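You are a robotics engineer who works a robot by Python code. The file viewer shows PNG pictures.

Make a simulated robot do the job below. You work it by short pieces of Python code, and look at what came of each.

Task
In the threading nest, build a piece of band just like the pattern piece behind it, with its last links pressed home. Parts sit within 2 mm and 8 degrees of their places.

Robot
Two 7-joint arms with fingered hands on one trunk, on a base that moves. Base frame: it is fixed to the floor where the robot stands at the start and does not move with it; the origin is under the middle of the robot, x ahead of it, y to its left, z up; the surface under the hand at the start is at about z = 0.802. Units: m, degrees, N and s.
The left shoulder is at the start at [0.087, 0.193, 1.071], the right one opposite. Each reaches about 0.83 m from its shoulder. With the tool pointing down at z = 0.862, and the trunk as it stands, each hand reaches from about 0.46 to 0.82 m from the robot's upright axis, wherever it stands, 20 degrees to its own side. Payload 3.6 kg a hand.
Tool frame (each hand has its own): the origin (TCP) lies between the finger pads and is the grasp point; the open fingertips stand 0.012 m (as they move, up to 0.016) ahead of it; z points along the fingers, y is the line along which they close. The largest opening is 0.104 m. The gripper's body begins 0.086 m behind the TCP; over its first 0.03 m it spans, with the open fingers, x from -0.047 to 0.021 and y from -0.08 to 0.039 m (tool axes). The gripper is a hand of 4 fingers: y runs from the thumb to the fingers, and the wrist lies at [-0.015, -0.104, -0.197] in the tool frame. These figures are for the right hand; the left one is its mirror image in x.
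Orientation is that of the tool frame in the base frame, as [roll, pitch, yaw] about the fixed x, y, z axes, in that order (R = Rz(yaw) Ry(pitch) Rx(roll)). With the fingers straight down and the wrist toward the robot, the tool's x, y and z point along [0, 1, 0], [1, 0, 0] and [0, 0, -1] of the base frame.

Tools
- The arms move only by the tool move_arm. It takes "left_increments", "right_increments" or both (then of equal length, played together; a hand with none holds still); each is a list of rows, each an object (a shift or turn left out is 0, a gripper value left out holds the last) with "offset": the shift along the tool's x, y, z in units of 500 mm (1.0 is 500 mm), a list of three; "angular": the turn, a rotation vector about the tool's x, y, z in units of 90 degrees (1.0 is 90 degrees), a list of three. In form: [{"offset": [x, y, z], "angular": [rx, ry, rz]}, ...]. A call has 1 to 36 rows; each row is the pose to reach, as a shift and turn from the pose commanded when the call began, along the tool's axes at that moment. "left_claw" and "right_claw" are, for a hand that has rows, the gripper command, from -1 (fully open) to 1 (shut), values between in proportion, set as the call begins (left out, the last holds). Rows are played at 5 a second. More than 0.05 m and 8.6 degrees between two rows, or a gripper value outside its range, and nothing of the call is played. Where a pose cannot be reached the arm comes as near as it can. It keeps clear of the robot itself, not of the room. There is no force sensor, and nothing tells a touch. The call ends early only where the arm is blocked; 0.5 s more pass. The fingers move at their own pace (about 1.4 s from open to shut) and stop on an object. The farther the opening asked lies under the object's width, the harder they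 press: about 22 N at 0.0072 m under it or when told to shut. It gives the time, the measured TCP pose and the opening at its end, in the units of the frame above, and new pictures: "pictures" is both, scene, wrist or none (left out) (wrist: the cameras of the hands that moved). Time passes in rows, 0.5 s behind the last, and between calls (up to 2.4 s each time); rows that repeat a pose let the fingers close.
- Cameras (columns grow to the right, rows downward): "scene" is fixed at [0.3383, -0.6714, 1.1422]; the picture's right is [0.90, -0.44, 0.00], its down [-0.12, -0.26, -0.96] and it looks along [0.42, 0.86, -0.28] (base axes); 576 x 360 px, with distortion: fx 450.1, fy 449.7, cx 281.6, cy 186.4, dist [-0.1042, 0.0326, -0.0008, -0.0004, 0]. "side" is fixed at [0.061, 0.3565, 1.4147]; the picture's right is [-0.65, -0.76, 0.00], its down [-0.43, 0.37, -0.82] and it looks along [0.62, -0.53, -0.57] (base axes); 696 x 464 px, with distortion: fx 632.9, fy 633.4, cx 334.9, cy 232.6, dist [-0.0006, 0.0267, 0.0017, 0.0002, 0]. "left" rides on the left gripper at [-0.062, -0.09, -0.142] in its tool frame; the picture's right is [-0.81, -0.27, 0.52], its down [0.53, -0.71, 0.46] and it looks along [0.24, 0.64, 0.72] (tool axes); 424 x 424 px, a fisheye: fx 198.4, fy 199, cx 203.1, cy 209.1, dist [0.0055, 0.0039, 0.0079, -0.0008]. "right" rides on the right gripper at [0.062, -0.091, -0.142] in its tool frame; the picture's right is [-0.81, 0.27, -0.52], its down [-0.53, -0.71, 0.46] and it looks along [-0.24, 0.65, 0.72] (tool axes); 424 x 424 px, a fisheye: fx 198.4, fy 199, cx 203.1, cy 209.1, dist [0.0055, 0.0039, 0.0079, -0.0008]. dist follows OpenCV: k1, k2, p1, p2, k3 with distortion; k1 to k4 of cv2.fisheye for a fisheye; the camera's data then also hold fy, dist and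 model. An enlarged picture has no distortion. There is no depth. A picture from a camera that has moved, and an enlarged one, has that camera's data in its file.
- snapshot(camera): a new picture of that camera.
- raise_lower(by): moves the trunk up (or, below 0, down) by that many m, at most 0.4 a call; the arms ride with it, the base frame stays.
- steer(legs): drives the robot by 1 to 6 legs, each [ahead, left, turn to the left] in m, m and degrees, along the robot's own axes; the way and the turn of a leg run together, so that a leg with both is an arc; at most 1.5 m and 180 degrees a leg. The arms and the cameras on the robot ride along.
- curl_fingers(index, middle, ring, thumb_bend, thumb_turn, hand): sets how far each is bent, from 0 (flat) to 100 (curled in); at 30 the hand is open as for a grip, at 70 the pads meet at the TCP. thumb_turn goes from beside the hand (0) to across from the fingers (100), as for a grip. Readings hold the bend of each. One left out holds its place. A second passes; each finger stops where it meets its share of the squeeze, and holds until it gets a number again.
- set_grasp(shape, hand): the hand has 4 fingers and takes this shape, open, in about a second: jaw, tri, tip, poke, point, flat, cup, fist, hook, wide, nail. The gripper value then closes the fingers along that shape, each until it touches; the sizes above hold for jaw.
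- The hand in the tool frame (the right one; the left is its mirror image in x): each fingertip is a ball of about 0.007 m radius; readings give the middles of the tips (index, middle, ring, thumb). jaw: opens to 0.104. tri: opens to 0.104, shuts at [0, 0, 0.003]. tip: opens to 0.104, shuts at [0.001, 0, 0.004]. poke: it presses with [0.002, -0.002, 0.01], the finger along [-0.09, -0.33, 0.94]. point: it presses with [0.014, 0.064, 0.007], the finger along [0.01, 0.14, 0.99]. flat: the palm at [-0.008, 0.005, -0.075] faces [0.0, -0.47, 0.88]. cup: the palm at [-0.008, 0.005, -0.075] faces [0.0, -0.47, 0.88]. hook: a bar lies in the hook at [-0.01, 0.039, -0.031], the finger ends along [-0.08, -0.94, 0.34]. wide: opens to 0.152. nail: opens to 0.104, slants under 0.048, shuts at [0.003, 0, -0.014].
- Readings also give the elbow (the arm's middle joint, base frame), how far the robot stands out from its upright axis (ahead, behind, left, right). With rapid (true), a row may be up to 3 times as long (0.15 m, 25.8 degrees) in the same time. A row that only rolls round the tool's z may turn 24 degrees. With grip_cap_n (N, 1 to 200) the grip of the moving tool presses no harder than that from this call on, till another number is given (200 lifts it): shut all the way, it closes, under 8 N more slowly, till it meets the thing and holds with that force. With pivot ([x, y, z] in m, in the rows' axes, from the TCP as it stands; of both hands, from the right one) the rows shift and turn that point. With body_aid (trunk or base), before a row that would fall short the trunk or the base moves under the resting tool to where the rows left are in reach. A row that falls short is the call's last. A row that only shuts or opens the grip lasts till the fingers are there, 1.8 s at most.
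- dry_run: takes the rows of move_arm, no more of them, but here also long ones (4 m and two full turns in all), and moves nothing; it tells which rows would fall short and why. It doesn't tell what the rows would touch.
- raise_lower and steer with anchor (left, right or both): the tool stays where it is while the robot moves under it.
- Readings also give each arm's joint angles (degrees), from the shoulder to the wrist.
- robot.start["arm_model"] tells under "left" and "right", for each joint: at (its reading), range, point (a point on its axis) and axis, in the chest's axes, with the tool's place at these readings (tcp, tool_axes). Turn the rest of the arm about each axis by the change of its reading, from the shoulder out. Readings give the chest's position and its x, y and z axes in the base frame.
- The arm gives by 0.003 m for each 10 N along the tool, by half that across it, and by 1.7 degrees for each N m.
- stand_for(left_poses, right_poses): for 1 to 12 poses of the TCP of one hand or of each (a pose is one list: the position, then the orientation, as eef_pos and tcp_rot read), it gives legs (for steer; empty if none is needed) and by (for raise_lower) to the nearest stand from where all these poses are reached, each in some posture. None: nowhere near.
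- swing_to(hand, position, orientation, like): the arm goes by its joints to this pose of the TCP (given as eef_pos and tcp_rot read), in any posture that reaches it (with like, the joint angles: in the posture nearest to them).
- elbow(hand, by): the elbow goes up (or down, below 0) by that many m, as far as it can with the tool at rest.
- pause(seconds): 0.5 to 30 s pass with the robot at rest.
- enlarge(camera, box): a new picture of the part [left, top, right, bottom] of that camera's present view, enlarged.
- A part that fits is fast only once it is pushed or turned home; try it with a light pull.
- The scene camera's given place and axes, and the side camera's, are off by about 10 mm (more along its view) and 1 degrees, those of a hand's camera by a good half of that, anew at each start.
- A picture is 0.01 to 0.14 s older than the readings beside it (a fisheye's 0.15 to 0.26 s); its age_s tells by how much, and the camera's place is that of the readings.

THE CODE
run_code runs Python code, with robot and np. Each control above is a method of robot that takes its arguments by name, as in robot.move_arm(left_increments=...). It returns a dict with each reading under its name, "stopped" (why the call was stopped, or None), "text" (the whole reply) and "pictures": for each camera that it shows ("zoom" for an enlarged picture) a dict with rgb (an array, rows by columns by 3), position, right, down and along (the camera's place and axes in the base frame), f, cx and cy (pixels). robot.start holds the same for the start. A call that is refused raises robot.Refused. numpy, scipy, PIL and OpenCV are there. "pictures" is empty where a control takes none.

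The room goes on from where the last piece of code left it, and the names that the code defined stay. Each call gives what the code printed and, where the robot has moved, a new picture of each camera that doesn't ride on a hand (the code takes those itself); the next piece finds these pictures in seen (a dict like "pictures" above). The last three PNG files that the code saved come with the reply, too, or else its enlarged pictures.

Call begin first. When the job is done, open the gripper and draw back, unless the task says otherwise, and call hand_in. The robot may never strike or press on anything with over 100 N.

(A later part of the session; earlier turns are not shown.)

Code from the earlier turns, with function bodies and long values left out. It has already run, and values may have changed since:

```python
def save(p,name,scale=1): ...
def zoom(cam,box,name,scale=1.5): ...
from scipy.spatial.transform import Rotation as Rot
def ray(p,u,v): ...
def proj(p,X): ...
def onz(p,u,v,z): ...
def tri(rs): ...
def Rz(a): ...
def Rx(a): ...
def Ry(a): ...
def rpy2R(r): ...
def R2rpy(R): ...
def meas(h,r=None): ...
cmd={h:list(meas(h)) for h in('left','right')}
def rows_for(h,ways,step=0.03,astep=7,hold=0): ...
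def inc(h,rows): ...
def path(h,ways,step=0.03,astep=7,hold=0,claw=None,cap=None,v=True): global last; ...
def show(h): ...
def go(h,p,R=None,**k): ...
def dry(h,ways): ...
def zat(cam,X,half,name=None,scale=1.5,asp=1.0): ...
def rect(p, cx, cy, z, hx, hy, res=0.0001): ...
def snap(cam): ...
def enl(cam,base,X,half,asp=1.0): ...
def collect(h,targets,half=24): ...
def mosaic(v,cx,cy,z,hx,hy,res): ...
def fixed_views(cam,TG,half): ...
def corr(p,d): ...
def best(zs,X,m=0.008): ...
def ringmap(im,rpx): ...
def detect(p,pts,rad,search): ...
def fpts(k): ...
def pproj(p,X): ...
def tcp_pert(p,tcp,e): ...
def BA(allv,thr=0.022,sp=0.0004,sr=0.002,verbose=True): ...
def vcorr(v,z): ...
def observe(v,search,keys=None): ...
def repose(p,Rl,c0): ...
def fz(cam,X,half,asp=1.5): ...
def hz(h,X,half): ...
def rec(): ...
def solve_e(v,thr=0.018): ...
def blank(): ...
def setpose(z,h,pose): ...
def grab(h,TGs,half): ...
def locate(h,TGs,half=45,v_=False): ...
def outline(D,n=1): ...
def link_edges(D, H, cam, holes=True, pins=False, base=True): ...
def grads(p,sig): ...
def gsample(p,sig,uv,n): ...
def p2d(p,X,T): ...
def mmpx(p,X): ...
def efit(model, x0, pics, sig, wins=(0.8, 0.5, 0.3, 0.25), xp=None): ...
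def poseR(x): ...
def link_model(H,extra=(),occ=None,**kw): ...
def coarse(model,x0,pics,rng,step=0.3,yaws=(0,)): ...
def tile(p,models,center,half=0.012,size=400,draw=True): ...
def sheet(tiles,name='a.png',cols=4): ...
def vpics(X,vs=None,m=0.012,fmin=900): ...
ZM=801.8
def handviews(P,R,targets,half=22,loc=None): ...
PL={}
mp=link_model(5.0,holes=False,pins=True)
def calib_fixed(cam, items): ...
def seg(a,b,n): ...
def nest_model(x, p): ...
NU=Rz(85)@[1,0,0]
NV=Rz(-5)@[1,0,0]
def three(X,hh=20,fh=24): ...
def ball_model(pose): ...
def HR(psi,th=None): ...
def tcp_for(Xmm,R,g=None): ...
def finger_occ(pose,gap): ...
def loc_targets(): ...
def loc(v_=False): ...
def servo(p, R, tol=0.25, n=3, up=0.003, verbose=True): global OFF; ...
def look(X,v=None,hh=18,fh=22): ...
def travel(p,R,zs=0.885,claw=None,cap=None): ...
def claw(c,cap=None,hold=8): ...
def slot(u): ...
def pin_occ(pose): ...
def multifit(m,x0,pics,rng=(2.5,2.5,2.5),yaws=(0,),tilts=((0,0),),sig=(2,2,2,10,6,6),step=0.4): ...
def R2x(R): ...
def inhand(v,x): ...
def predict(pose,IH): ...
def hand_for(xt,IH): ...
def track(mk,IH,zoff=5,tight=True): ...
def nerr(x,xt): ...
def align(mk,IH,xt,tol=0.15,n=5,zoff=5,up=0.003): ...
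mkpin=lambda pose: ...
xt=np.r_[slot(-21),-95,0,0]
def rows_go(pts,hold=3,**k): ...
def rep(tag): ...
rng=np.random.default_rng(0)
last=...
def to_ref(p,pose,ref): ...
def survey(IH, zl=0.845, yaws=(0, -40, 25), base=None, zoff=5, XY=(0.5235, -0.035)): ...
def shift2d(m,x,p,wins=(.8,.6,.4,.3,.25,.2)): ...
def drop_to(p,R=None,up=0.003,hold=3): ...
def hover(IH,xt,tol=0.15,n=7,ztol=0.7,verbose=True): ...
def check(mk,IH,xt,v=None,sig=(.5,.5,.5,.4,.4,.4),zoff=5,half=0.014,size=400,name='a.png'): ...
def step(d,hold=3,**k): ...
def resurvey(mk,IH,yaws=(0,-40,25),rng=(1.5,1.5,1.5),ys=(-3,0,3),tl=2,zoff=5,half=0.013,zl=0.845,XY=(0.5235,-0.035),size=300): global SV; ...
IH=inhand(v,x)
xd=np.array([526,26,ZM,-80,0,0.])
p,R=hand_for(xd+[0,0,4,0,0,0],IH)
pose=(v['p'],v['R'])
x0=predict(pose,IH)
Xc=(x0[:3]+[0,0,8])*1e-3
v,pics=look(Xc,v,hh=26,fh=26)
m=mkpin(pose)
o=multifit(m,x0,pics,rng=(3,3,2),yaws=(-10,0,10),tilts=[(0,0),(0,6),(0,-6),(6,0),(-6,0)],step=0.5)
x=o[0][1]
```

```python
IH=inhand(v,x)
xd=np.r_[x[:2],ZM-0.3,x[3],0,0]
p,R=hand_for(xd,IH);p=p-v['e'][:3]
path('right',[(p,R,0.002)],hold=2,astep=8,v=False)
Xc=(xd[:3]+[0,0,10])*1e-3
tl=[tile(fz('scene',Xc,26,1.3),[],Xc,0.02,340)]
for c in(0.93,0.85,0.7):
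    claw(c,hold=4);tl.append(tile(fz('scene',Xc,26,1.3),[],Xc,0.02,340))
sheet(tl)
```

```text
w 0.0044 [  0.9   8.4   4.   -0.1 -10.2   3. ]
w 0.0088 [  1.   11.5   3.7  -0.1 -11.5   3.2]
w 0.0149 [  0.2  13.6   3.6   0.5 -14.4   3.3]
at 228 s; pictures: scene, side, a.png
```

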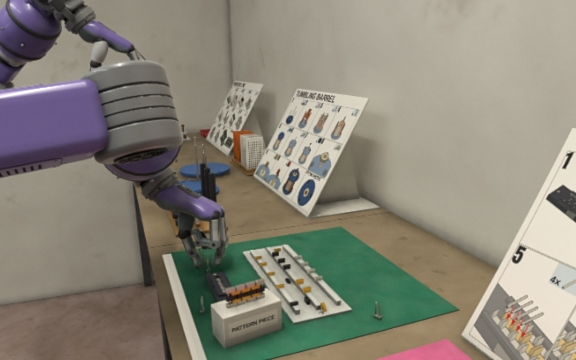

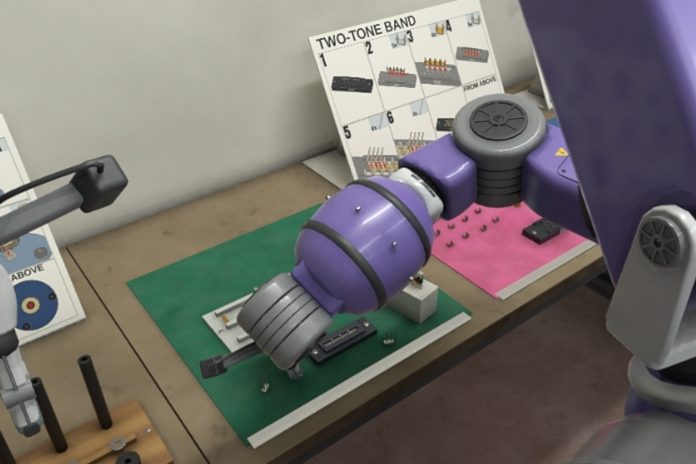

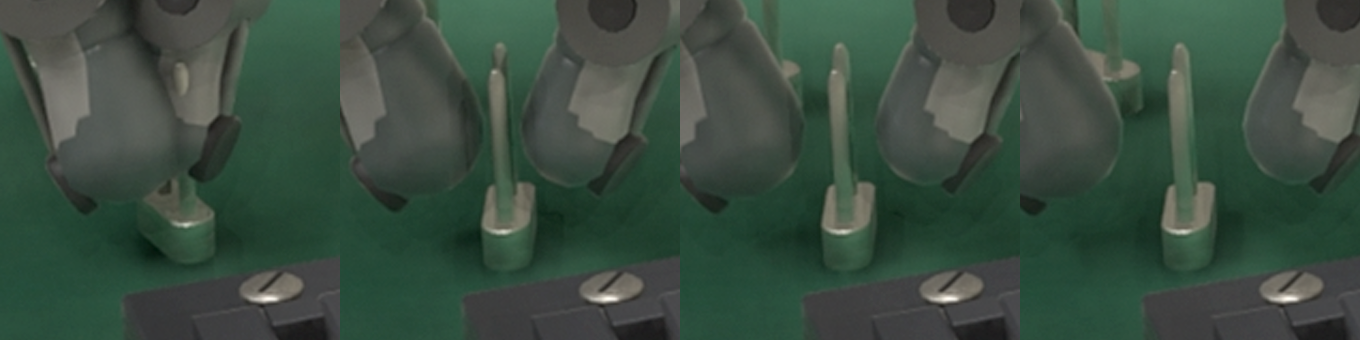

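```python
go('right',cmd['right'][0]+[0,0,0.03],step=0.008,v=False)
go('right',[0.5235,-0.035,0.865],HR(-5),hold=3,v=False)
def ft(n=4): return np.round(np.array(last['right_fingertips'])[[0,3] if n==2 else [0,1,3]]*1e3,1).tolist()
Xc=cmd['right'][0]+[0,0,0.002];tl=[]
def shot(): tl.append(tile(fz('scene',Xc,26,1.3),[],Xc,0.022,280))
for c,cap in((0.97,2),(1.0,1),(1.0,2),(1.0,3)):
    claw(0.8,cap,4);claw(c,cap,12)
    for i in range(2):
        last=robot.pause(seconds=15);print('   ',c,cap,last['right_gripper_width'],ft(2))
    shot()
last=robot.set_grasp(shape='tri',hand='right')
for c in(0.7,0.88,0.95,1.0):
    claw(c,3,12);print(ft());shot()
sheet(tl)
v=loc();w=grab('right',[Xc],26);save(w['z'][0],'b.png',1.2)
```

```text
w 0.0082 [  1.9  12.2   4.2  -0.9 -14.6   2.8]
w 0.0001 [ 0.8  6.3  3.8  0.4 -6.1  2.1]
    0.97 2 0.0001 [[0.8, 6.3, 3.8], [0.4, -6.1, 2.1]]
    0.97 2 0.0001 [[0.8, 6.3, 3.8], [0.4, -6.1, 2.1]]
w 0.0094 [  1.5  11.5   3.8  -0.7 -13.1   3.3]
w 0.0001 [ 2.5  4.3  4.1 -1.1 -6.9  2.9]
    1.0 1 0.0001 [[1.8, 5.3, 3.6], [-1.1, -6.9, 2.9]]
    1.0 1 0.0001 [[1.8, 5.3, 3.6], [-1.1, -6.9, 2.9]]
w 0.0086 [  1.   11.6   4.2   0.5 -12.3   3.2]
w 0.0002 [ 0.9  5.   3.7  0.  -6.   4.2]
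    1.0 2 0.0002 [[0.9, 5.0, 3.7], [0.0, -6.0, 4.2]]
    1.0 2 0.0002 [[1.7, 4.6, 4.0], [0.6, -6.5, 4.0]]
w 0.0091 [  0.8  11.8   4.3   0.8 -13.    3.5]
w 0.0 [ 2.6  3.7  3.6  0.4 -6.9  3. ]
    1.0 3 0.0 [[2.6, 3.7, 3.6], [0.4, -6.9, 3.0]]
    1.0 3 0.0 [[2.6, 3.7, 3.6], [0.4, -6.9, 3.0]]
w 0.0173 [  9.3  15.7   4.4   0.4 -15.3   2.5]
[[9.3, 15.7, 4.4], [-9.2, 14.9, 4.0], [0.4, -15.3, 2.5]]
w 0.0041 [  9.    9.9   4.4   0.8 -11.3   3.4]
[[9.0, 9.9, 4.4], [-8.4, 10.1, 3.5], [0.8, -11.3, 3.4]]
w 0.0024 [ 9.2  8.   3.9 -0.1 -8.4  1.9]
[[9.2, 8.0, 3.9], [-9.0, 8.4, 4.6], [-0.1, -8.4, 1.9]]
w 0.0001 [ 9.9  5.   3.6  0.2 -3.1  2.9]
[[9.9, 5.0, 3.6], [-8.2, 4.5, 4.4], [0.2, -3.1, 2.9]]
at 385 s; pictures: scene, side, a.png, b.png
```

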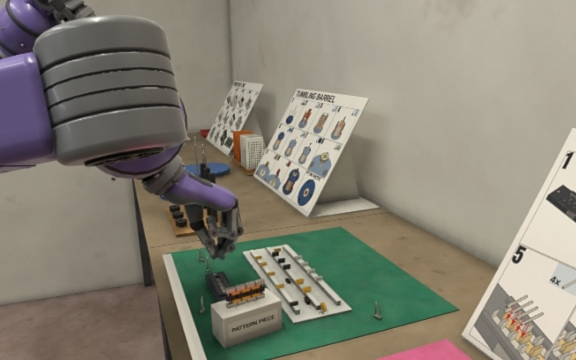

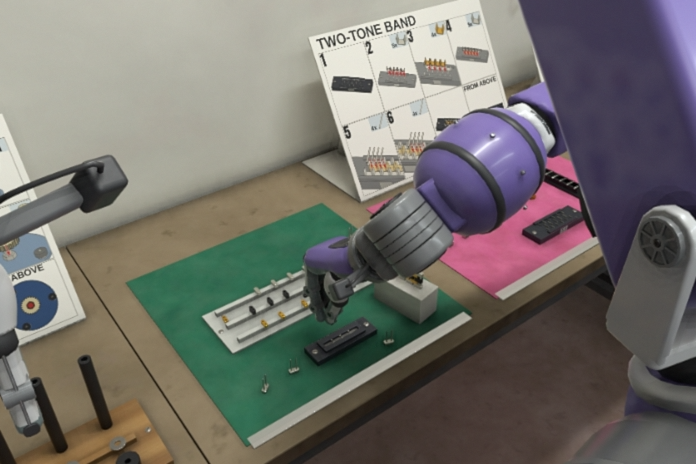

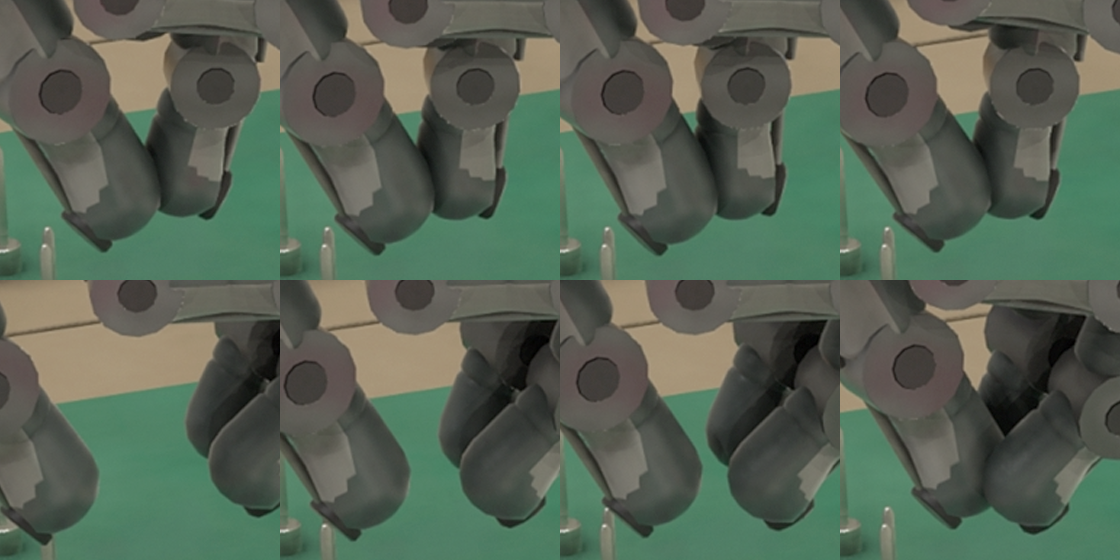

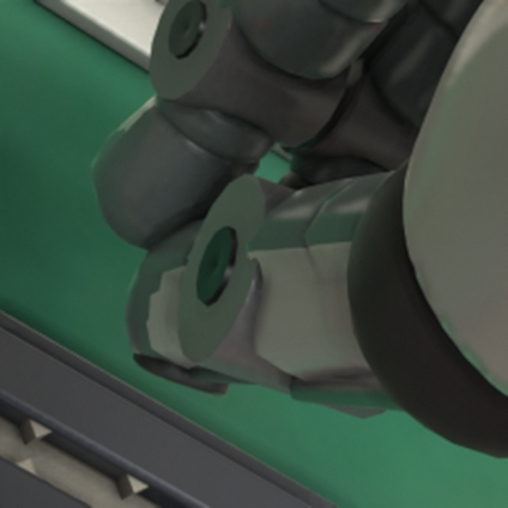

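```python
last=robot.set_grasp(shape='tip',hand='right');claw(0.72,2,4)
def find_pin(xy,yaws=np.arange(-180,180,10),hand=True):
    X=np.r_[xy[0],xy[1],ZM+11]*1e-3
    pics=[fz('side',X,30),fz('scene',X,24)]
    if hand:
        v=loc();w=grab('right',[X],20);w['e']=v['e']
        if w['z'] and len(v.get('res',[]))>=4: pics.append(vcorr(w,w['z'][0]))
    x=coarse(mp,[xy[0],xy[1],ZM,0,0,0],pics,(5,5,0),0.5,yaws)
    x,s,q=efit(mp,x,pics,[1,1,.3,8,.01,.01],wins=(1,.8,.5,.3,.25))
    print('pin link',np.round(x,2),q)
    return x,[tile(p,[(mp,x)],X,0.016,300) for p in pics]
x,tl=find_pin([524,26],np.arange(-140,-70,6));PL['A']=x
def pick_pin(x,psi,hg=15,cap=2,c=0.97):
    R=HR(psi);pg=tcp_for([x[0],x[1],ZM+hg],R)
    travel(pg+[0,0,0.025],R,claw=0.72)
    v=servo(pg+[0,0,0.004],R,tol=0.3)
    path('right',[(pg+OFF,R,0.004)],hold=3,v=False)
    v=loc();print(' at grasp',np.round((v['p']-pg)*1e3,2),len(v.get('res',[])))
    IH=inhand(v,x)
    claw(0.88,cap,4);claw(c,cap,12)
    go('right',cmd['right'][0]+[0,0,0.012],step=0.004,v=False)
    go('right',cmd['right'][0]+[0,0,0.03],step=0.01,v=False)
    return IH
sheet(tl,'b.png')
IH=pick_pin(x,x[3]+90)
IH=resurvey(mkpin,IH,yaws=(25,-40,0),rng=(2.5,2.5,1.5),ys=(-5,0,5,10),tl=3);print(IH[0],R2x(IH[1]),ft(2))
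```

```text
w 0.0166 [  1.3  14.    4.6  -0.4 -15.    3.3]
pin link [ 523.23   24.93  802.1  -110.45   -0.      0.  ] [0.64, 0.53, 0.72]
  servo err [ 0.14 -0.3   0.44] [ 0.1  0.  -0.1] 6
  servo err [-0.12 -0.22  0.18] [ 0.2  0.1 -0.1] 6
 at grasp [ 0.05  0.66 -0.58] 6
w 0.0082 [  0.8   9.8   3.3  -1.  -10.5   3. ]
w 0.0 [ 0.7  6.8  3.8  0.2 -5.4  3. ]
 change [ 0.88  0.18 -0.86  4.23 -2.35 -0.68] [0.92, 0.64, 0.47, 0.8, 0.74, 0.45, 0.48]
 change [ 0.88  0.18 -0.85  4.23 -2.41 -0.69] [0.92, 0.64, 0.47, 0.8, 0.74, 0.44, 0.49]
 change [ 0.89  0.18 -0.86  4.25 -2.46 -0.69] [0.92, 0.64, 0.47, 0.78, 0.73, 0.44, 0.5]
 per view [[-0.02, -0.02], [0.02, 0.0], [-0.22, -0.24], [0.03, 0.12], [-0.08, 0.11], [-0.26, 0.13], [0.15, 0.16]]
[-0.5116  0.3128 19.2217] [175.5183   2.1419 174.8896] [[0.7, 6.8, 3.8], [-0.2, -6.2, 3.1]]
at 409 s; pictures: scene, side, b.png, a.png
```

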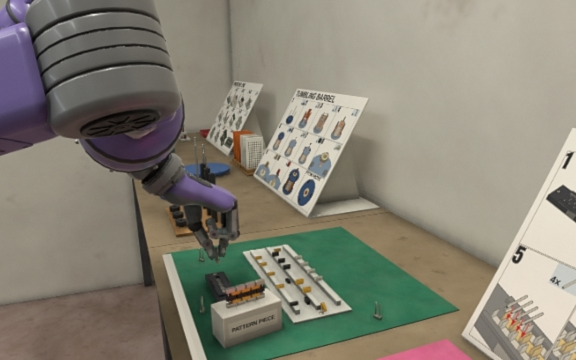

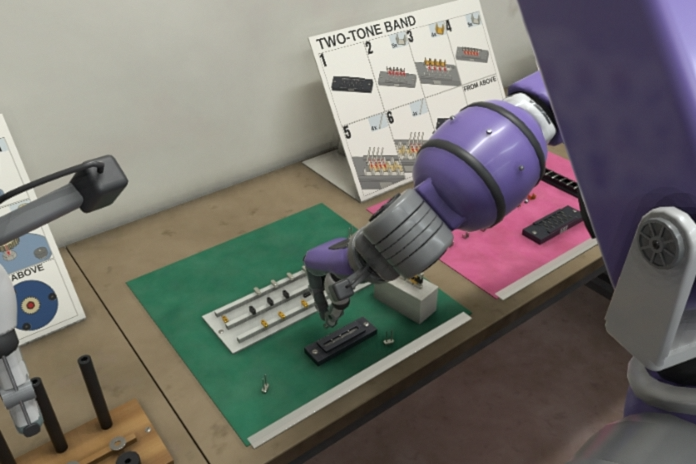

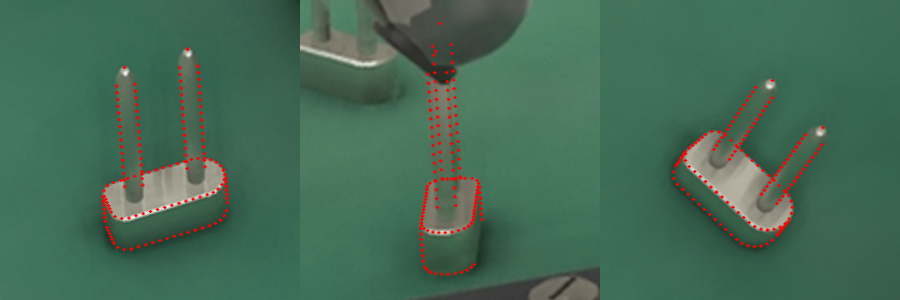

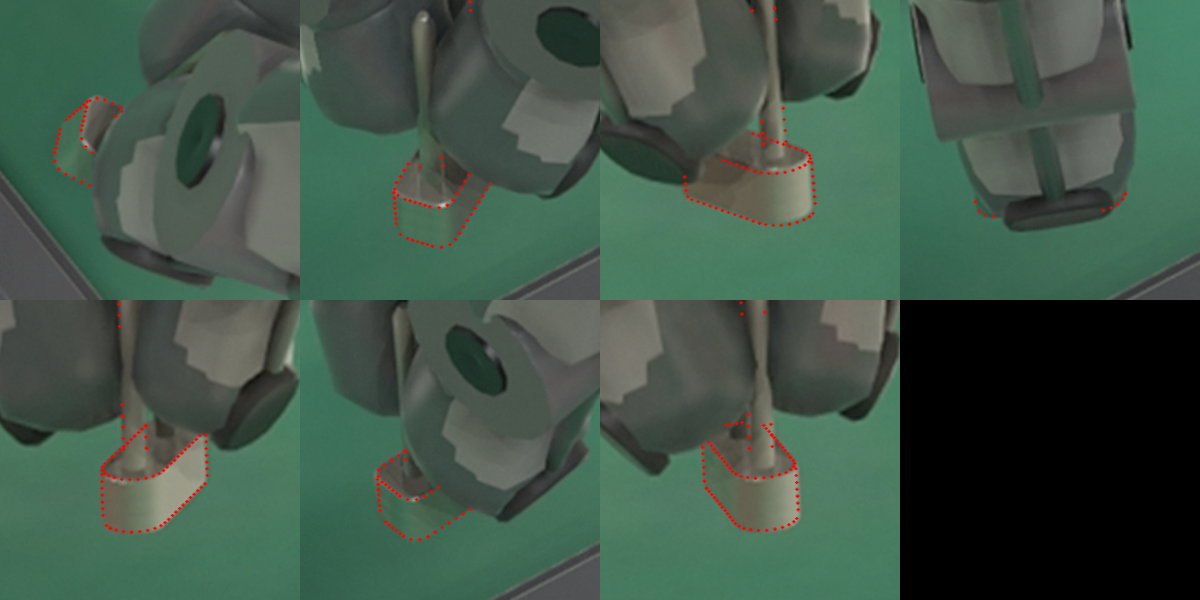

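```python
def mkpin(pose):
    sp=[([0.8,7.2,5.3],6.8),([1,10.5,-3],6.8),([1,14,-11],8.3),([1,18,-24],8),([-0.3,-7.6,3.4],8.2),([-0.3,-12,-5],8),([-0.3,-16,-14],10),([0,-23,-26],9),([0,-30,-40],11)]
    return link_model(5.0,occ=sph_occ(pose,sp),holes=False,pins=True)
def sph_occ(pose,sp):
    cs=[(pose[0]+pose[1]@np.array(c)*1e-3,r*1e-3) for c,r in sp]
    def occ(X,p):
        d=p['position']-X;d/=np.linalg.norm(d,axis=1,keepdims=True);ok=np.ones(len(X))
        for c,r in cs:
            w=c-X;t=np.maximum((w*d).sum(1),0);ok*=np.linalg.norm(w-t[:,None]*d,axis=1)>r
        return ok
    return occ
xt0=predict(cmd['right'],IH)
for i in range(4):
    v,x,tl=check(mkpin,IH,xt0,sig=(1,1,1,2,2,2))
    print('   inhand',np.round(inhand(v,x)[0],2),np.round(R2x(inhand(v,x)[1]),1))
    if i<3: last=robot.pause(seconds=4)
```

```text
by hand [ 0.24 -0.79  0.13 -0.02  0.17 -0.22] seen [ 0.37 -0.66 -0.02  0.87  0.71 -0.43] [0.61, 0.49, 0.6]
   inhand [-0.38  0.43 19.38] [174.7   1.5 174.7]
by hand [ 0.25 -0.66  0.02 -0.07  0.17 -0.22] seen [ 0.44 -0.64 -0.06  0.86  0.78 -0.35] [0.6, 0.51, 0.61]
   inhand [-0.32  0.33 19.31] [174.6   1.5 174.8]
by hand [ 0.25 -0.67  0.02 -0.07  0.18 -0.22] seen [ 0.46 -0.64 -0.08  0.72  0.82 -0.36] [0.6, 0.53, 0.62]
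   inhand [-0.3   0.33 19.32] [174.8   1.4 174.8]
by hand [ 0.26 -0.68  0.03 -0.07  0.17 -0.22] seen [ 0.44 -0.62 -0.09  0.73  0.75 -0.26] [0.59, 0.51, 0.63]
   inhand [-0.33  0.36 19.35] [174.8   1.5 174.8]
at 421 s; pictures: scene, side, a.png
```

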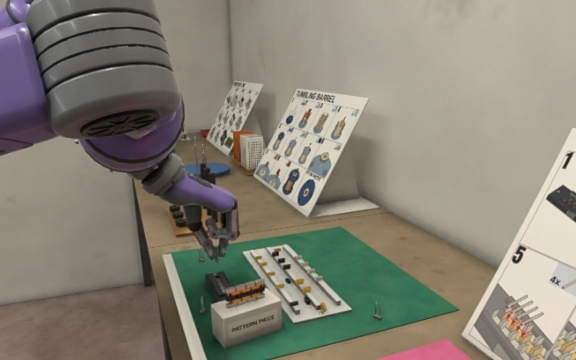

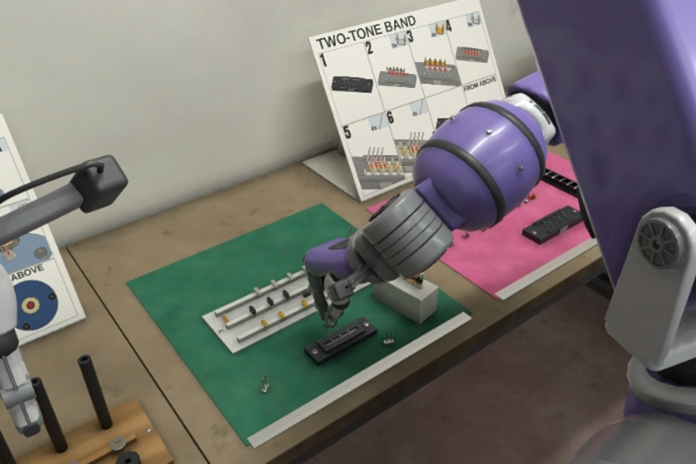

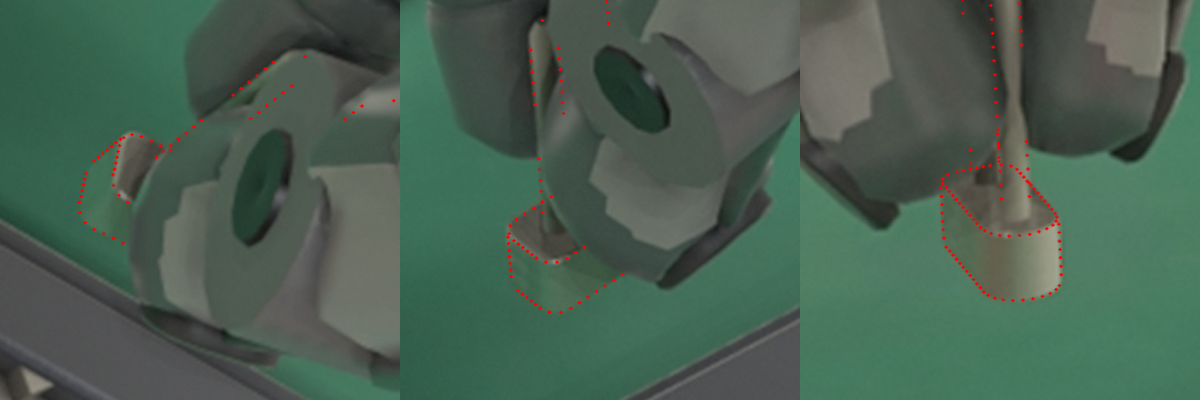

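```python
IH=inhand(v,x)
def drop_to(p,R=None,up=0.003,hold=5):
    return path('right',[(p+[0,0,up],R,1.0),(p+[0,0,up],None,1.0),(p,None,1.0)],hold=hold,astep=8,v=False)
def step(d,hold=5,**k):
    d=np.array(d,float)*1e-3
    return path('right',[(cmd['right'][0]+d[0]*NU+d[1]*NV+[0,0,d[2]],None,1.0)],hold=hold,v=False,**k)
xt=np.r_[slot(-21),-95,0,0]
go('right',hand_for(xt+[0,0,25,0,0,0],IH)[0],hand_for(xt,IH)[1],v=False)
v=hover(IH,xt+np.r_[0.1*NU[:2],4.6,0,0,0],ztol=0.5)
v,x,t0=check(mkpin,IH,xt,v)
e=nerr(x,xt)
if max(abs(e[0]-0.1),abs(e[1]))<0.3:
    step([0,0,-2.7]);v,x,t1=check(mkpin,IH,xt,sig=(1,1,1,1,1,1));sheet(t0+t1,cols=3)
```

```text
hover [-0.2  -0.53  0.02  0.14  0.06 -0.17] 12
  hover [-0.56  0.45 -0.35  0.14  0.06 -0.18] 12
  hover [ 0.29 -0.18  0.26  0.15  0.02 -0.15] 11
  hover [ 0.35 -0.18  0.35  0.15  0.03 -0.13] 11
  hover [ 0.26  0.2   0.08  0.14  0.03 -0.17] 11
  hover [ 0.26  0.1   0.15  0.15  0.04 -0.17] 11
  hover [-0.65 -0.22 -0.19  0.15  0.05 -0.17] 12
by hand [-0.55 -0.22  4.41  0.15  0.05 -0.17] seen [-0.42 -0.23  4.6  -0.09  0.14 -0.16] [0.59, 0.65, 0.58]
at 435 s; pictures: scene, side, a.png
```

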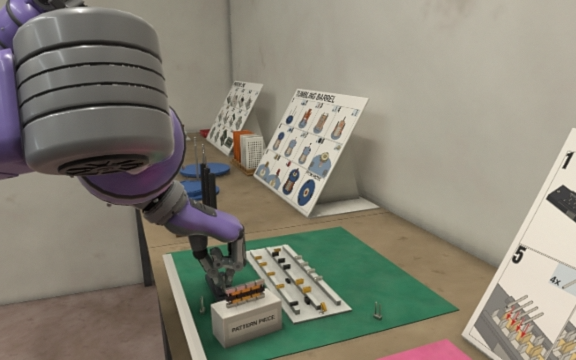

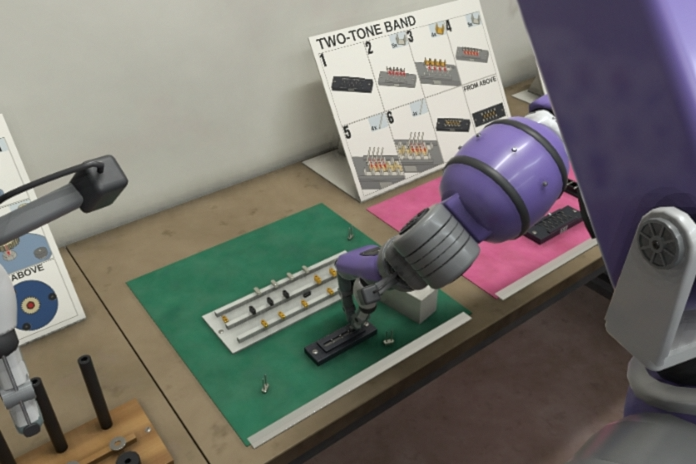

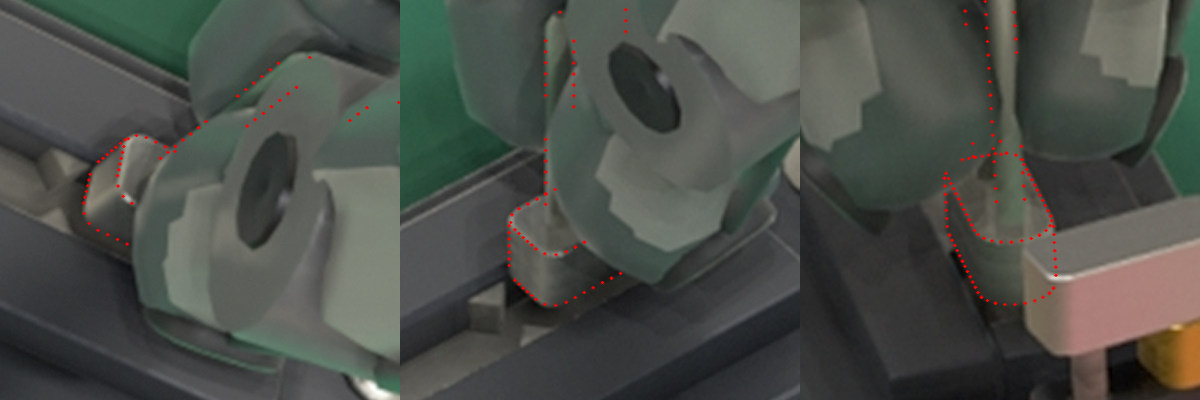

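```python
Pb=cmd['right'][0]+[0,0,0.003]
def locq(): return locate('right',loc_targets()[:2])
def rep(tag):
    v=locq();ja=last['right_joint angles'];print(tag,np.round(v['dp']*1e3,2),ja[0],ja[2],ja[3])
for k in range(3):
    rows_go([Pb+[0,0,0.009]],hold=4);rep('top')
    for z in(7.8,6.6,5.4,4.2,3.0,1.8,0.6):
        rows_go([Pb+[0,0,z*1e-3]],hold=4);rep(' %.1f'%z)
print('same pose again')
for k in range(3): rows_go([cmd['right'][0]],hold=4);rep(' ')
print('lateral')
for d in((1.2,0),(0,0),(0,1.2),(0,0),(-1.2,0),(0,0),(0,-1.2),(0,0)):
    rows_go([Pb+[d[0]*1e-3,d[1]*1e-3,0.0006]],hold=4);rep(d)
blank()
```

```text
top [-0.22  0.13 -0.23] 140.0 -115.1 124.6
 7.8 [-0.11  0.19 -0.29] 139.8 -115.2 124.5
 6.6 [-0.07  0.19 -0.48] 139.7 -115.3 124.5
 5.4 [-0.06  0.18 -0.23] 139.5 -115.4 124.5
 4.2 [-0.19  0.23  0.01] 139.4 -115.4 124.4
 3.0 [-0.22  0.27 -0.06] 139.2 -115.5 124.4
 1.8 [-0.03  0.29  0.  ] 139.1 -115.6 124.4
 0.6 [ 0.01  0.29 -0.24] 138.9 -115.7 124.3
top [-0.2   0.31 -0.53] 139.8 -115.0 124.5
 7.8 [-0.05  0.37 -0.48] 139.7 -115.1 124.5
 6.6 [-0.04  0.38 -0.32] 139.5 -115.1 124.5
 5.4 [-0.12  0.39  0.  ] 139.4 -115.2 124.4
 4.2 [-0.12  0.41 -0.16] 139.2 -115.3 124.4
 3.0 [-0.17  0.45  0.06] 139.1 -115.3 124.4
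 1.8 [0.09 0.44 0.04] 139.0 -115.4 124.3
 0.6 [ 0.    0.49 -0.06] 138.8 -115.5 124.3
top [-0.33  0.28 -0.18] 139.9 -115.3 124.5
 7.8 [-0.23  0.36 -0.3 ] 139.8 -115.3 124.5
 6.6 [-0.19  0.34 -0.17] 139.7 -115.4 124.5
 5.4 [-0.32  0.4  -0.12] 139.5 -115.5 124.4
 4.2 [-0.32  0.43  0.01] 139.3 -115.6 124.4
 3.0 [-0.36  0.43 -0.12] 139.2 -115.7 124.4
 1.8 [-0.16  0.46 -0.14] 139.0 -115.7 124.3
 0.6 [-0.12  0.46  0.05] 138.9 -115.8 124.3
same pose again
  [-0.11  0.45  0.07] 138.9 -115.8 124.3
  [-0.07  0.43 -0.01] 138.9 -115.8 124.3
  [-0.12  0.46  0.08] 138.9 -115.8 124.3
lateral
(1.2, 0) [-0.04  0.96  0.05] 138.8 -115.7 124.0
(0, 0) [-0.2   0.45  0.13] 138.9 -115.8 124.3
(0, 1.2) [0.02 0.17 0.2 ] 138.8 -115.7 124.1
(0, 0) [0.26 1.35 0.01] 138.8 -115.7 124.1
(-1.2, 0) [0.14 0.97 0.11] 138.8 -115.7 124.4
(0, 0) [ 0.31  1.41 -0.12] 138.8 -115.7 124.1
(0, -1.2) [ 0.3   0.28 -0.08] 138.8 -115.8 124.3
(0, 0) [0.49 0.71 0.04] 138.8 -115.7 124.1
at 474 s; pictures: scene, side, a.png
```

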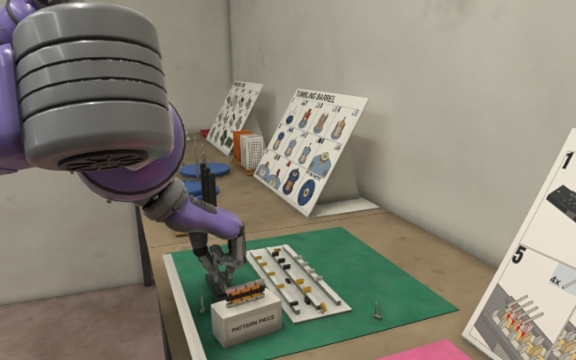

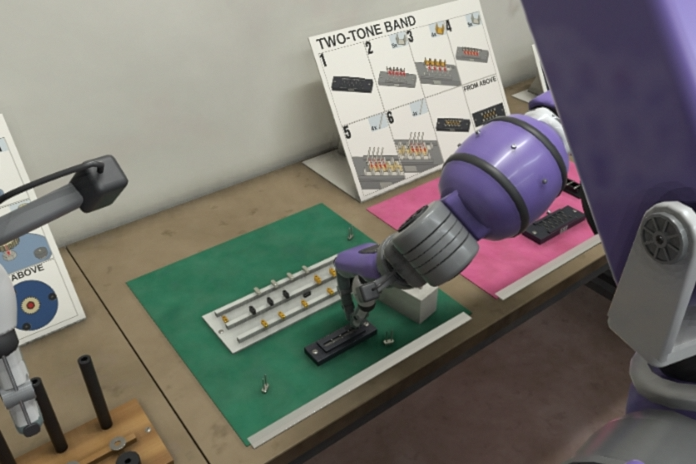

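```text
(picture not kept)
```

```python
def glide(IH,xt,z_end,z_start=None,tol=0.12,tries=3,bias=(0,0),verbose=True):
    # bring the held link to height z_end (mm over xt) with lateral feedback
    z_start=z_start or z_end+7.2
    p,R=hand_for(xt+[0,0,z_start,0,0,0],IH)
    c=cmd['right']
    if np.linalg.norm((p-c[0])[:2])>0.002 or np.degrees(Rot.from_matrix(R@c[1].T).magnitude())>0.7:
        path('right',[(np.r_[p[:2],max(p[2],c[0][2])],R,0.02),(p,R,0.008)],hold=4,astep=5,v=False)
    for t in range(tries):
        v=locq();e=nerr(predict((v['p'],v['R']),IH),xt);log=[]
        if e[2]<z_start-2.5:
            step([0,0,z_start-e[2]],4);v=locq();e=nerr(predict((v['p'],v['R']),IH),xt)
        while e[2]>z_end+0.55:
            d=e[:2]-bias;d=np.where(np.abs(d)<0.05,0,d)
            dz=1.2 if e[2]-z_end<z_start-z_end+1 else e[2]-z_start
            step([-d[0],-d[1],-max(dz,1.2)],4)
            v=locq();e=nerr(predict((v['p'],v['R']),IH),xt);log.append('%.2f,%.2f,%.1f'%tuple(e[:3]))
        if verbose: print('  glide',' | '.join(log[-6:]))
        if np.abs(e[:2]-bias).max()<tol: break
    return v
v=glide(IH,xt,4.4,bias=(0.05,0))
v,x,t0=check(mkpin,IH,xt)
```

```text
glide 1.02,-0.62,10.1 | -0.33,0.11,8.9 | -0.21,0.16,7.8 | -0.18,0.29,6.7 | 0.23,-0.82,5.5 | -0.15,0.13,4.4
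  glide -0.20,0.23,9.9 | 0.40,-0.26,8.5 | 0.53,-0.09,7.6 | -0.66,0.57,6.0 | 0.59,-0.25,5.3 | -0.25,-0.57,3.8
  glide 0.73,-0.07,10.3 | -0.54,0.45,9.4 | -0.21,-0.33,8.3 | 0.76,0.11,6.8 | -0.48,0.17,6.3 | -0.46,0.46,4.9
by hand [-0.45  0.36  5.08  0.15  0.05 -0.18] seen [-0.33  0.31  5.24  0.03  0.05 -0.4 ] [0.61, 0.64, 0.54]
at 497 s; pictures: scene, side, a.png
```

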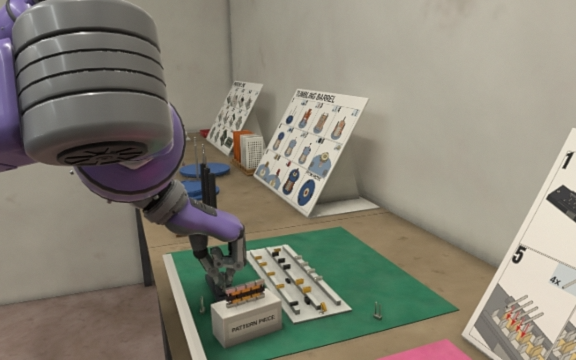

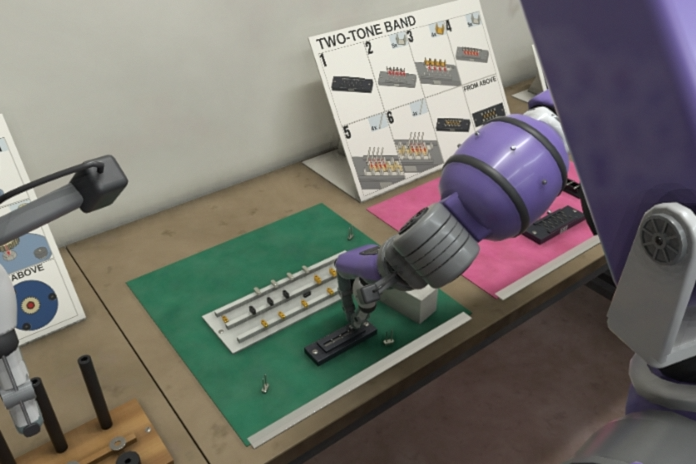

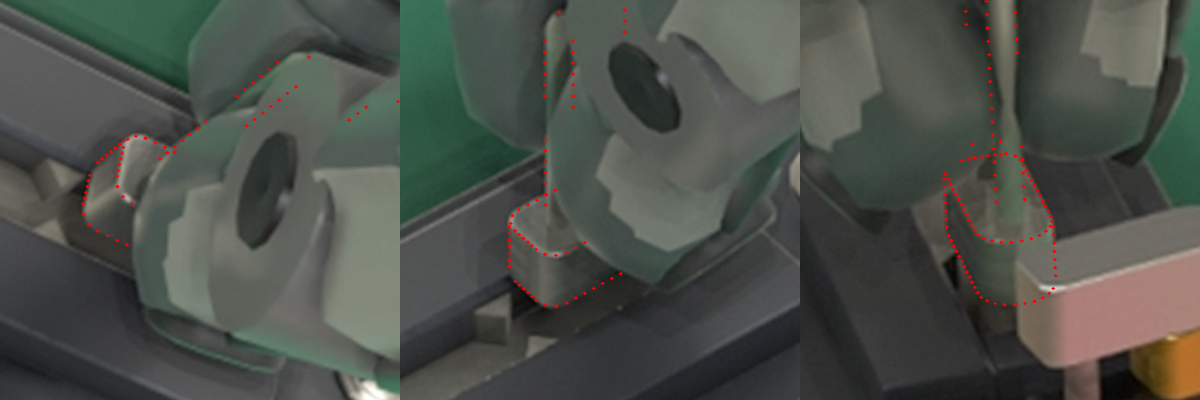

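```python
Pb=cmd['right'][0]+[0,0,0.002]
def stairs(p,n=5,dz=0.0012,rep_=2,hold=3):
    pts=[p+[0,0,n*dz]]*3
    for i in range(n-1,-1,-1): pts+=[p+[0,0,i*dz]]*rep_
    return rows_go(pts,hold=hold)
def rep(tag):
    v=locq();ja=last['right_joint angles'];print(tag,np.round(v['dp']*1e3,2),np.round(v['dr'],2),ja);return v
for i in range(8):
    d=np.r_[rng.uniform(-.6,.6,2),0]*1e-3
    stairs(Pb+d);rep('A %s'%np.round(d[:2]*1e3,2))
for i in range(8):
    d=np.r_[rng.uniform(-.6,.6,2),0]*1e-3
    rows_go([Pb+d+[0.003,0.003,0.008]]*2,hold=0);stairs(Pb+d);rep('B %s'%np.round(d[:2]*1e3,2))
blank()
```

```text
A [-0.57 -0.45] [-0.41  0.96  0.25] [0.01 0.2  0.1 ] [140.0, 33.0, -117.1, 124.5, -132.0, 77.3, -67.6]
A [0.2  0.18] [-0.29  0.51 -0.64] [0.07 0.09 0.17] [139.9, 33.0, -117.0, 124.4, -132.1, 77.3, -67.7]
A [ 0.14 -0.14] [-0.11  0.81 -0.14] [0.03 0.08 0.16] [139.8, 33.0, -116.8, 124.4, -132.0, 77.4, -67.8]
A [0.6  0.58] [ 0.66  0.5  -0.34] [-0.01  0.1   0.17] [139.6, 33.0, -116.7, 124.1, -132.0, 77.3, -68.0]
A [0.22 0.18] [ 1.09  0.7  -0.27] [0.07 0.1  0.15] [139.6, 33.0, -116.6, 124.1, -132.1, 77.4, -68.1]
A [ 0.23 -0.13] [ 0.34  0.57 -0.85] [0.07 0.09 0.16] [139.4, 33.2, -116.5, 124.2, -132.2, 77.5, -68.1]
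A [-0.44  0.27] [ 0.62  1.42 -0.51] [-0.    0.07  0.15] [139.3, 33.0, -116.3, 124.2, -132.2, 77.8, -68.0]
A [ 0.03 -0.23] [ 0.32  0.75 -0.02] [0.01 0.09 0.17] [139.3, 33.3, -116.2, 124.3, -132.2, 77.7, -68.2]
B [-0.02  0.47] [ 0.02  0.45 -0.64] [0.01 0.05 0.16] [139.1, 33.2, -116.0, 124.3, -132.3, 77.9, -68.2]
B [ 0.52 -0.17] [ 0.36  0.47 -0.33] [0.   0.11 0.18] [138.9, 33.4, -115.9, 124.2, -132.3, 77.9, -68.5]
B [ 0.09 -0.21] [ 0.19  0.51 -0.44] [0.02 0.07 0.16] [138.8, 33.5, -115.7, 124.3, -132.4, 78.1, -68.5]
B [ 0.11 -0.19] [ 0.16  0.57 -0.8 ] [0.01 0.05 0.16] [139.4, 33.2, -116.6, 124.3, -132.3, 77.5, -68.0]
B [-0.13  0.47] [-0.01  0.96 -0.2 ] [0.01 0.09 0.14] [139.3, 33.1, -116.3, 124.3, -132.2, 77.8, -68.0]
B [-0.33  0.15] [-0.34  0.6  -0.17] [0.02 0.07 0.14] [139.2, 33.3, -116.2, 124.5, -132.3, 77.9, -68.1]
B [-0.5  0.4] [-0.03  0.35 -0.76] [0.01 0.07 0.14] [138.9, 33.3, -116.0, 124.4, -132.4, 78.0, -68.2]
B [ 0.34 -0.31] [-0.07  0.46  0.26] [0.03 0.15 0.16] [138.9, 33.5, -115.8, 124.3, -132.3, 78.0, -68.5]
at 554 s; pictures: scene, side, a.png
```

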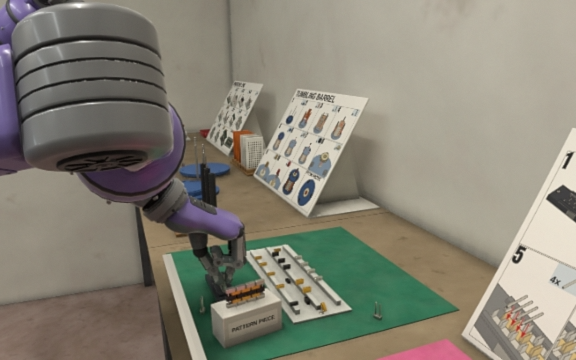

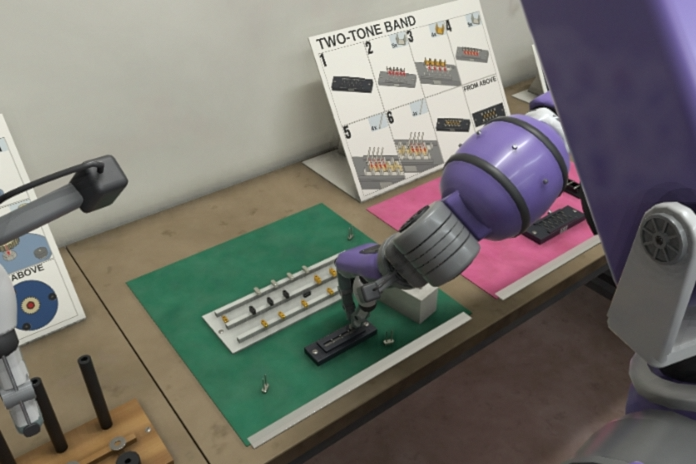

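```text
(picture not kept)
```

```python
for dxy in((0,0.15),(0.15,0),(0,-0.15),(0,0)):
    rows_go([Pb+[0,0,0.0156]],hold=4);out=[]
    for i in range(0,13):
        if i: rows_go([Pb+[i*dxy[0]*1e-3,i*dxy[1]*1e-3,0.0156-0.0012*i]],hold=4)
        v=locq();out.append((v['p']-Pb)*1e3)
    out=np.array(out);print(dxy);print(np.round(out.T,2))
print(inc('right',[(cmd['right'][0]+[0,0,-0.0012],cmd['right'][1])]))
blank()
```

```text
(0, 0.15)
[[ 0.24  0.14  0.53 -0.08 -0.13 -0.12 -0.05  0.03 -0.12  0.09 -0.05  0.63  0.25]
 [ 0.04  0.08  1.02  1.37  1.36  1.44  1.44  1.49  1.46  1.47  1.53  2.41  2.46]
 [15.73 14.66 13.66 12.4  10.85  9.78  8.3   7.18  6.33  4.85  3.54  2.29  1.27]]
(0.15, 0)
[[ 0.1   1.02  0.97  1.13  1.05  1.15  1.11  0.99  1.07  1.08  1.44  1.42  1.45]
 [ 0.9   0.46  0.49  0.58  0.6   0.65  0.67  0.7   0.71  0.73  0.62  0.72  0.74]
 [15.48 14.42 13.46 11.88 10.9   9.44  8.08  7.16  6.02  4.97  3.75  2.37  1.34]]
(0, -0.15)
[[-0.64 -0.65 -0.52 -0.51 -0.68 -0.63 -0.55 -0.82  0.06 -0.56 -0.42 -0.44 -0.45]
 [ 0.01  0.05  0.07  0.15  0.12  0.18 -0.21 -0.14 -0.63 -1.41 -1.39 -1.36 -1.37]
 [15.04 14.08 12.74 11.76 11.    9.96  8.22  7.51  6.21  4.63  3.53  2.14  0.98]]
(0, 0)
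[[-0.82 -0.77 -0.81 -0.68 -0.72 -0.71 -0.78 -0.04  0.19 -0.01 -0.   -0.02  0.08]
 [ 0.51  0.4   0.46  0.51  0.48  0.55  0.54  0.95  0.98  1.    1.06  1.11  1.11]
 [15.68 14.68 13.64 12.06 10.61  9.65  8.29  6.61  5.1   4.31  3.17  2.27  1.27]]
[{'offset': [-8.242230633377862e-05, -0.00020894824574141903, 0.0023894658804887755], 'angular': [0.0, 0.0, 0.0]}]
at 612 s; pictures: scene, side, a.png
```

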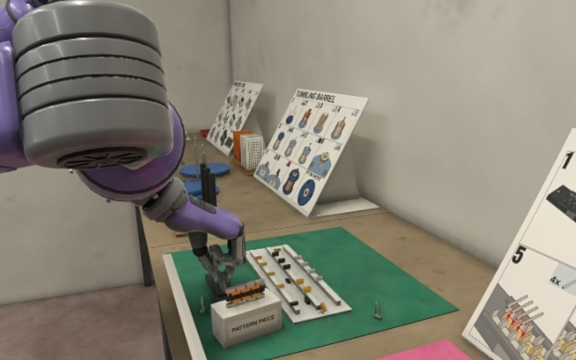

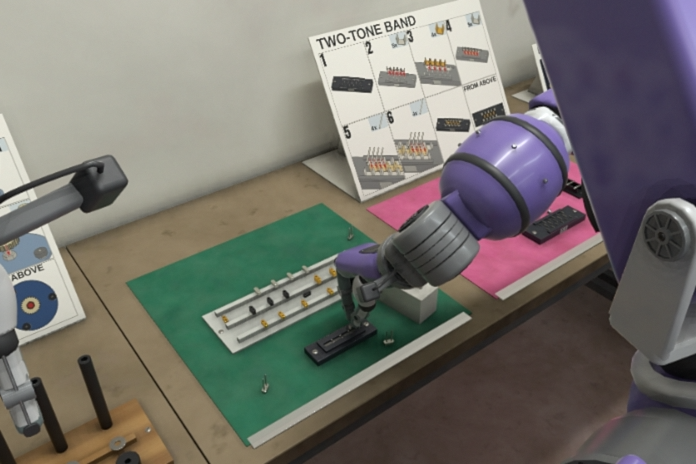

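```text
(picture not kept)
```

```python
def sample(IH,xt,zh,tol=(0.15,0.25),bias=(0,0),n=40,zlo=0.5,zhi=0.7):
    # repeat the last approach until the link hovers within tol of xt, zh mm above it
    xh=xt+np.r_[(bias[0]*NU+bias[1]*NV)[:2],zh,0,0,0]
    p,R=hand_for(xh,IH);c=cmd['right']
    if np.linalg.norm((p-c[0])[:2])>0.003 or np.degrees(Rot.from_matrix(R@c[1].T).magnitude())>0.5:
        path('right',[(np.r_[p[:2],max(p[2]+0.008,c[0][2])],R,0.02),(p+[0,0,0.008],R,0.008)],hold=4,astep=5,v=False)
    else: rows_go([p+[0,0,0.005]],hold=4)
    v=locq();offs=[predict((v['p'],v['R']),IH)[:3]*1e-3-(cmd['right'][0]-p)-xh[:3]*1e-3];log=[]
    for i in range(n):
        off=np.mean(offs,0)*len(offs)/(len(offs)+0.5);pc=p-off
        a=rng.uniform(0,2*np.pi);ex=np.array([np.cos(a),np.sin(a),0])*0.0015
        rows_go([pc+ex+[0,0,0.004]]*2+[pc+[0,0,0.0036]]*2+[pc+[0,0,0.0024],pc+[0,0,0.0012],pc],hold=4)
        v=locq();x=predict((v['p'],v['R']),IH);e=nerr(x,xh)
        if len(v.get('res',[]))<4: print('few landmarks');return None
        offs.append((x[:3]-xh[:3])*1e-3+off);log.append('%.2f,%.2f,%.1f'%tuple(e[:3]))
        if abs(e[0])<tol[0] and abs(e[1])<tol[1] and -zlo<e[2]<zhi:
            print('  hover after',i+1,'tries:',log[-1],'rot',np.round(e[3:],1));return v
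    print('  no good hover',log[-5:]);return None
v=sample(IH,xt,4.3,bias=(0.0,0))
v,x,t0=check(mkpin,IH,xt)
e=nerr(x,xt)
if abs(e[0]-0.05)<0.25 and abs(e[1])<0.4:
    step([0,0,-1.2]);step([0,0,-1.2]);v,x,t1=check(mkpin,IH,xt,sig=(1,1,1,1,1,1));sheet(t0+t1,cols=3)
```

```text
hover after 6 tries: 0.03,0.05,0.2 rot [ 0.1  0.1 -0.2]
by hand [ 0.03 -0.02  4.61  0.14  0.05 -0.17] seen [ 0.13  0.01  4.76  0.14  0.07 -0.33] [0.61, 0.7, 0.53]
by hand [ 0.01  0.06  2.11  0.12  0.07 -0.18] seen [ 0.13  0.02  2.43 -0.48  0.06 -0.23] [0.64, 0.63, 0.56]
at 629 s; pictures: scene, side, a.png
```

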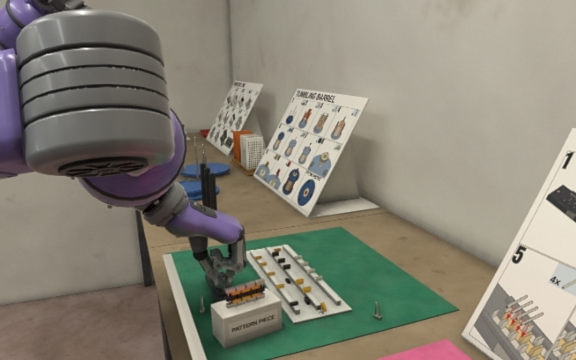

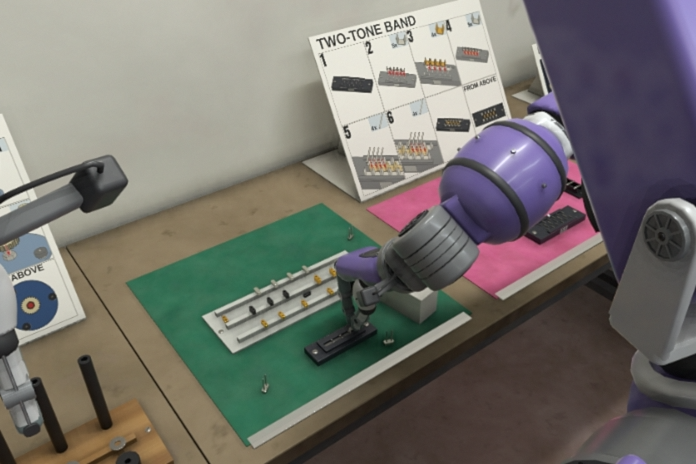

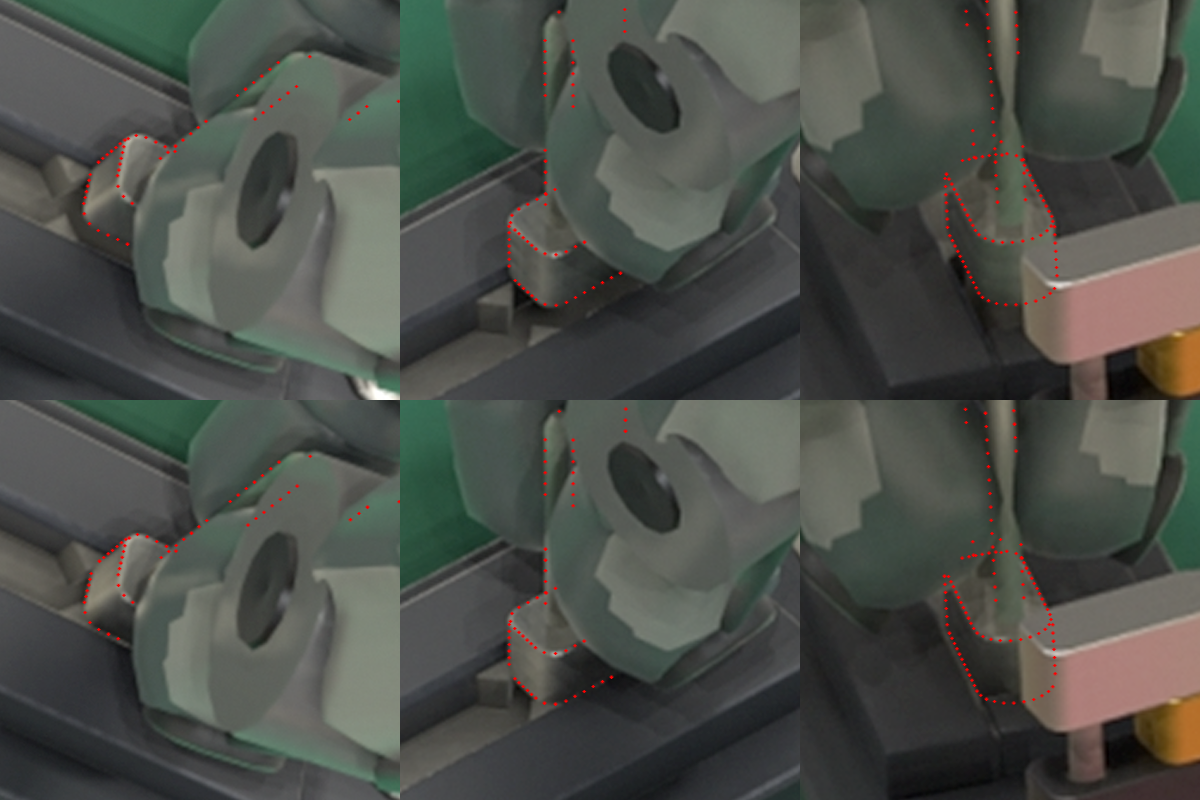

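```python
step([0,0,-1.2]);v,x,t0=check(mkpin,IH,xt,sig=(1,1,1,1,1,1))
if nerr(x,xt)[2]<1.8:
    step([0,0,-1.3]);v,x,t1=check(mkpin,IH,xt,sig=(1,1,1,1,1,1));sheet(t0+t1,cols=3)
```

```text
by hand [ 0.06  0.21  0.54  0.15  0.   -0.1 ] seen [-0.09  0.46  0.47  1.96 -0.6   0.31] [0.48, 0.51, 0.38]
by hand [ 0.11 -0.13 -0.31  0.12  0.02 -0.2 ] seen [-0.1   0.27 -0.39 -0.52 -0.78  0.67] [0.46, 0.46, 0.35]
at 632 s; pictures: scene, side, a.png
```

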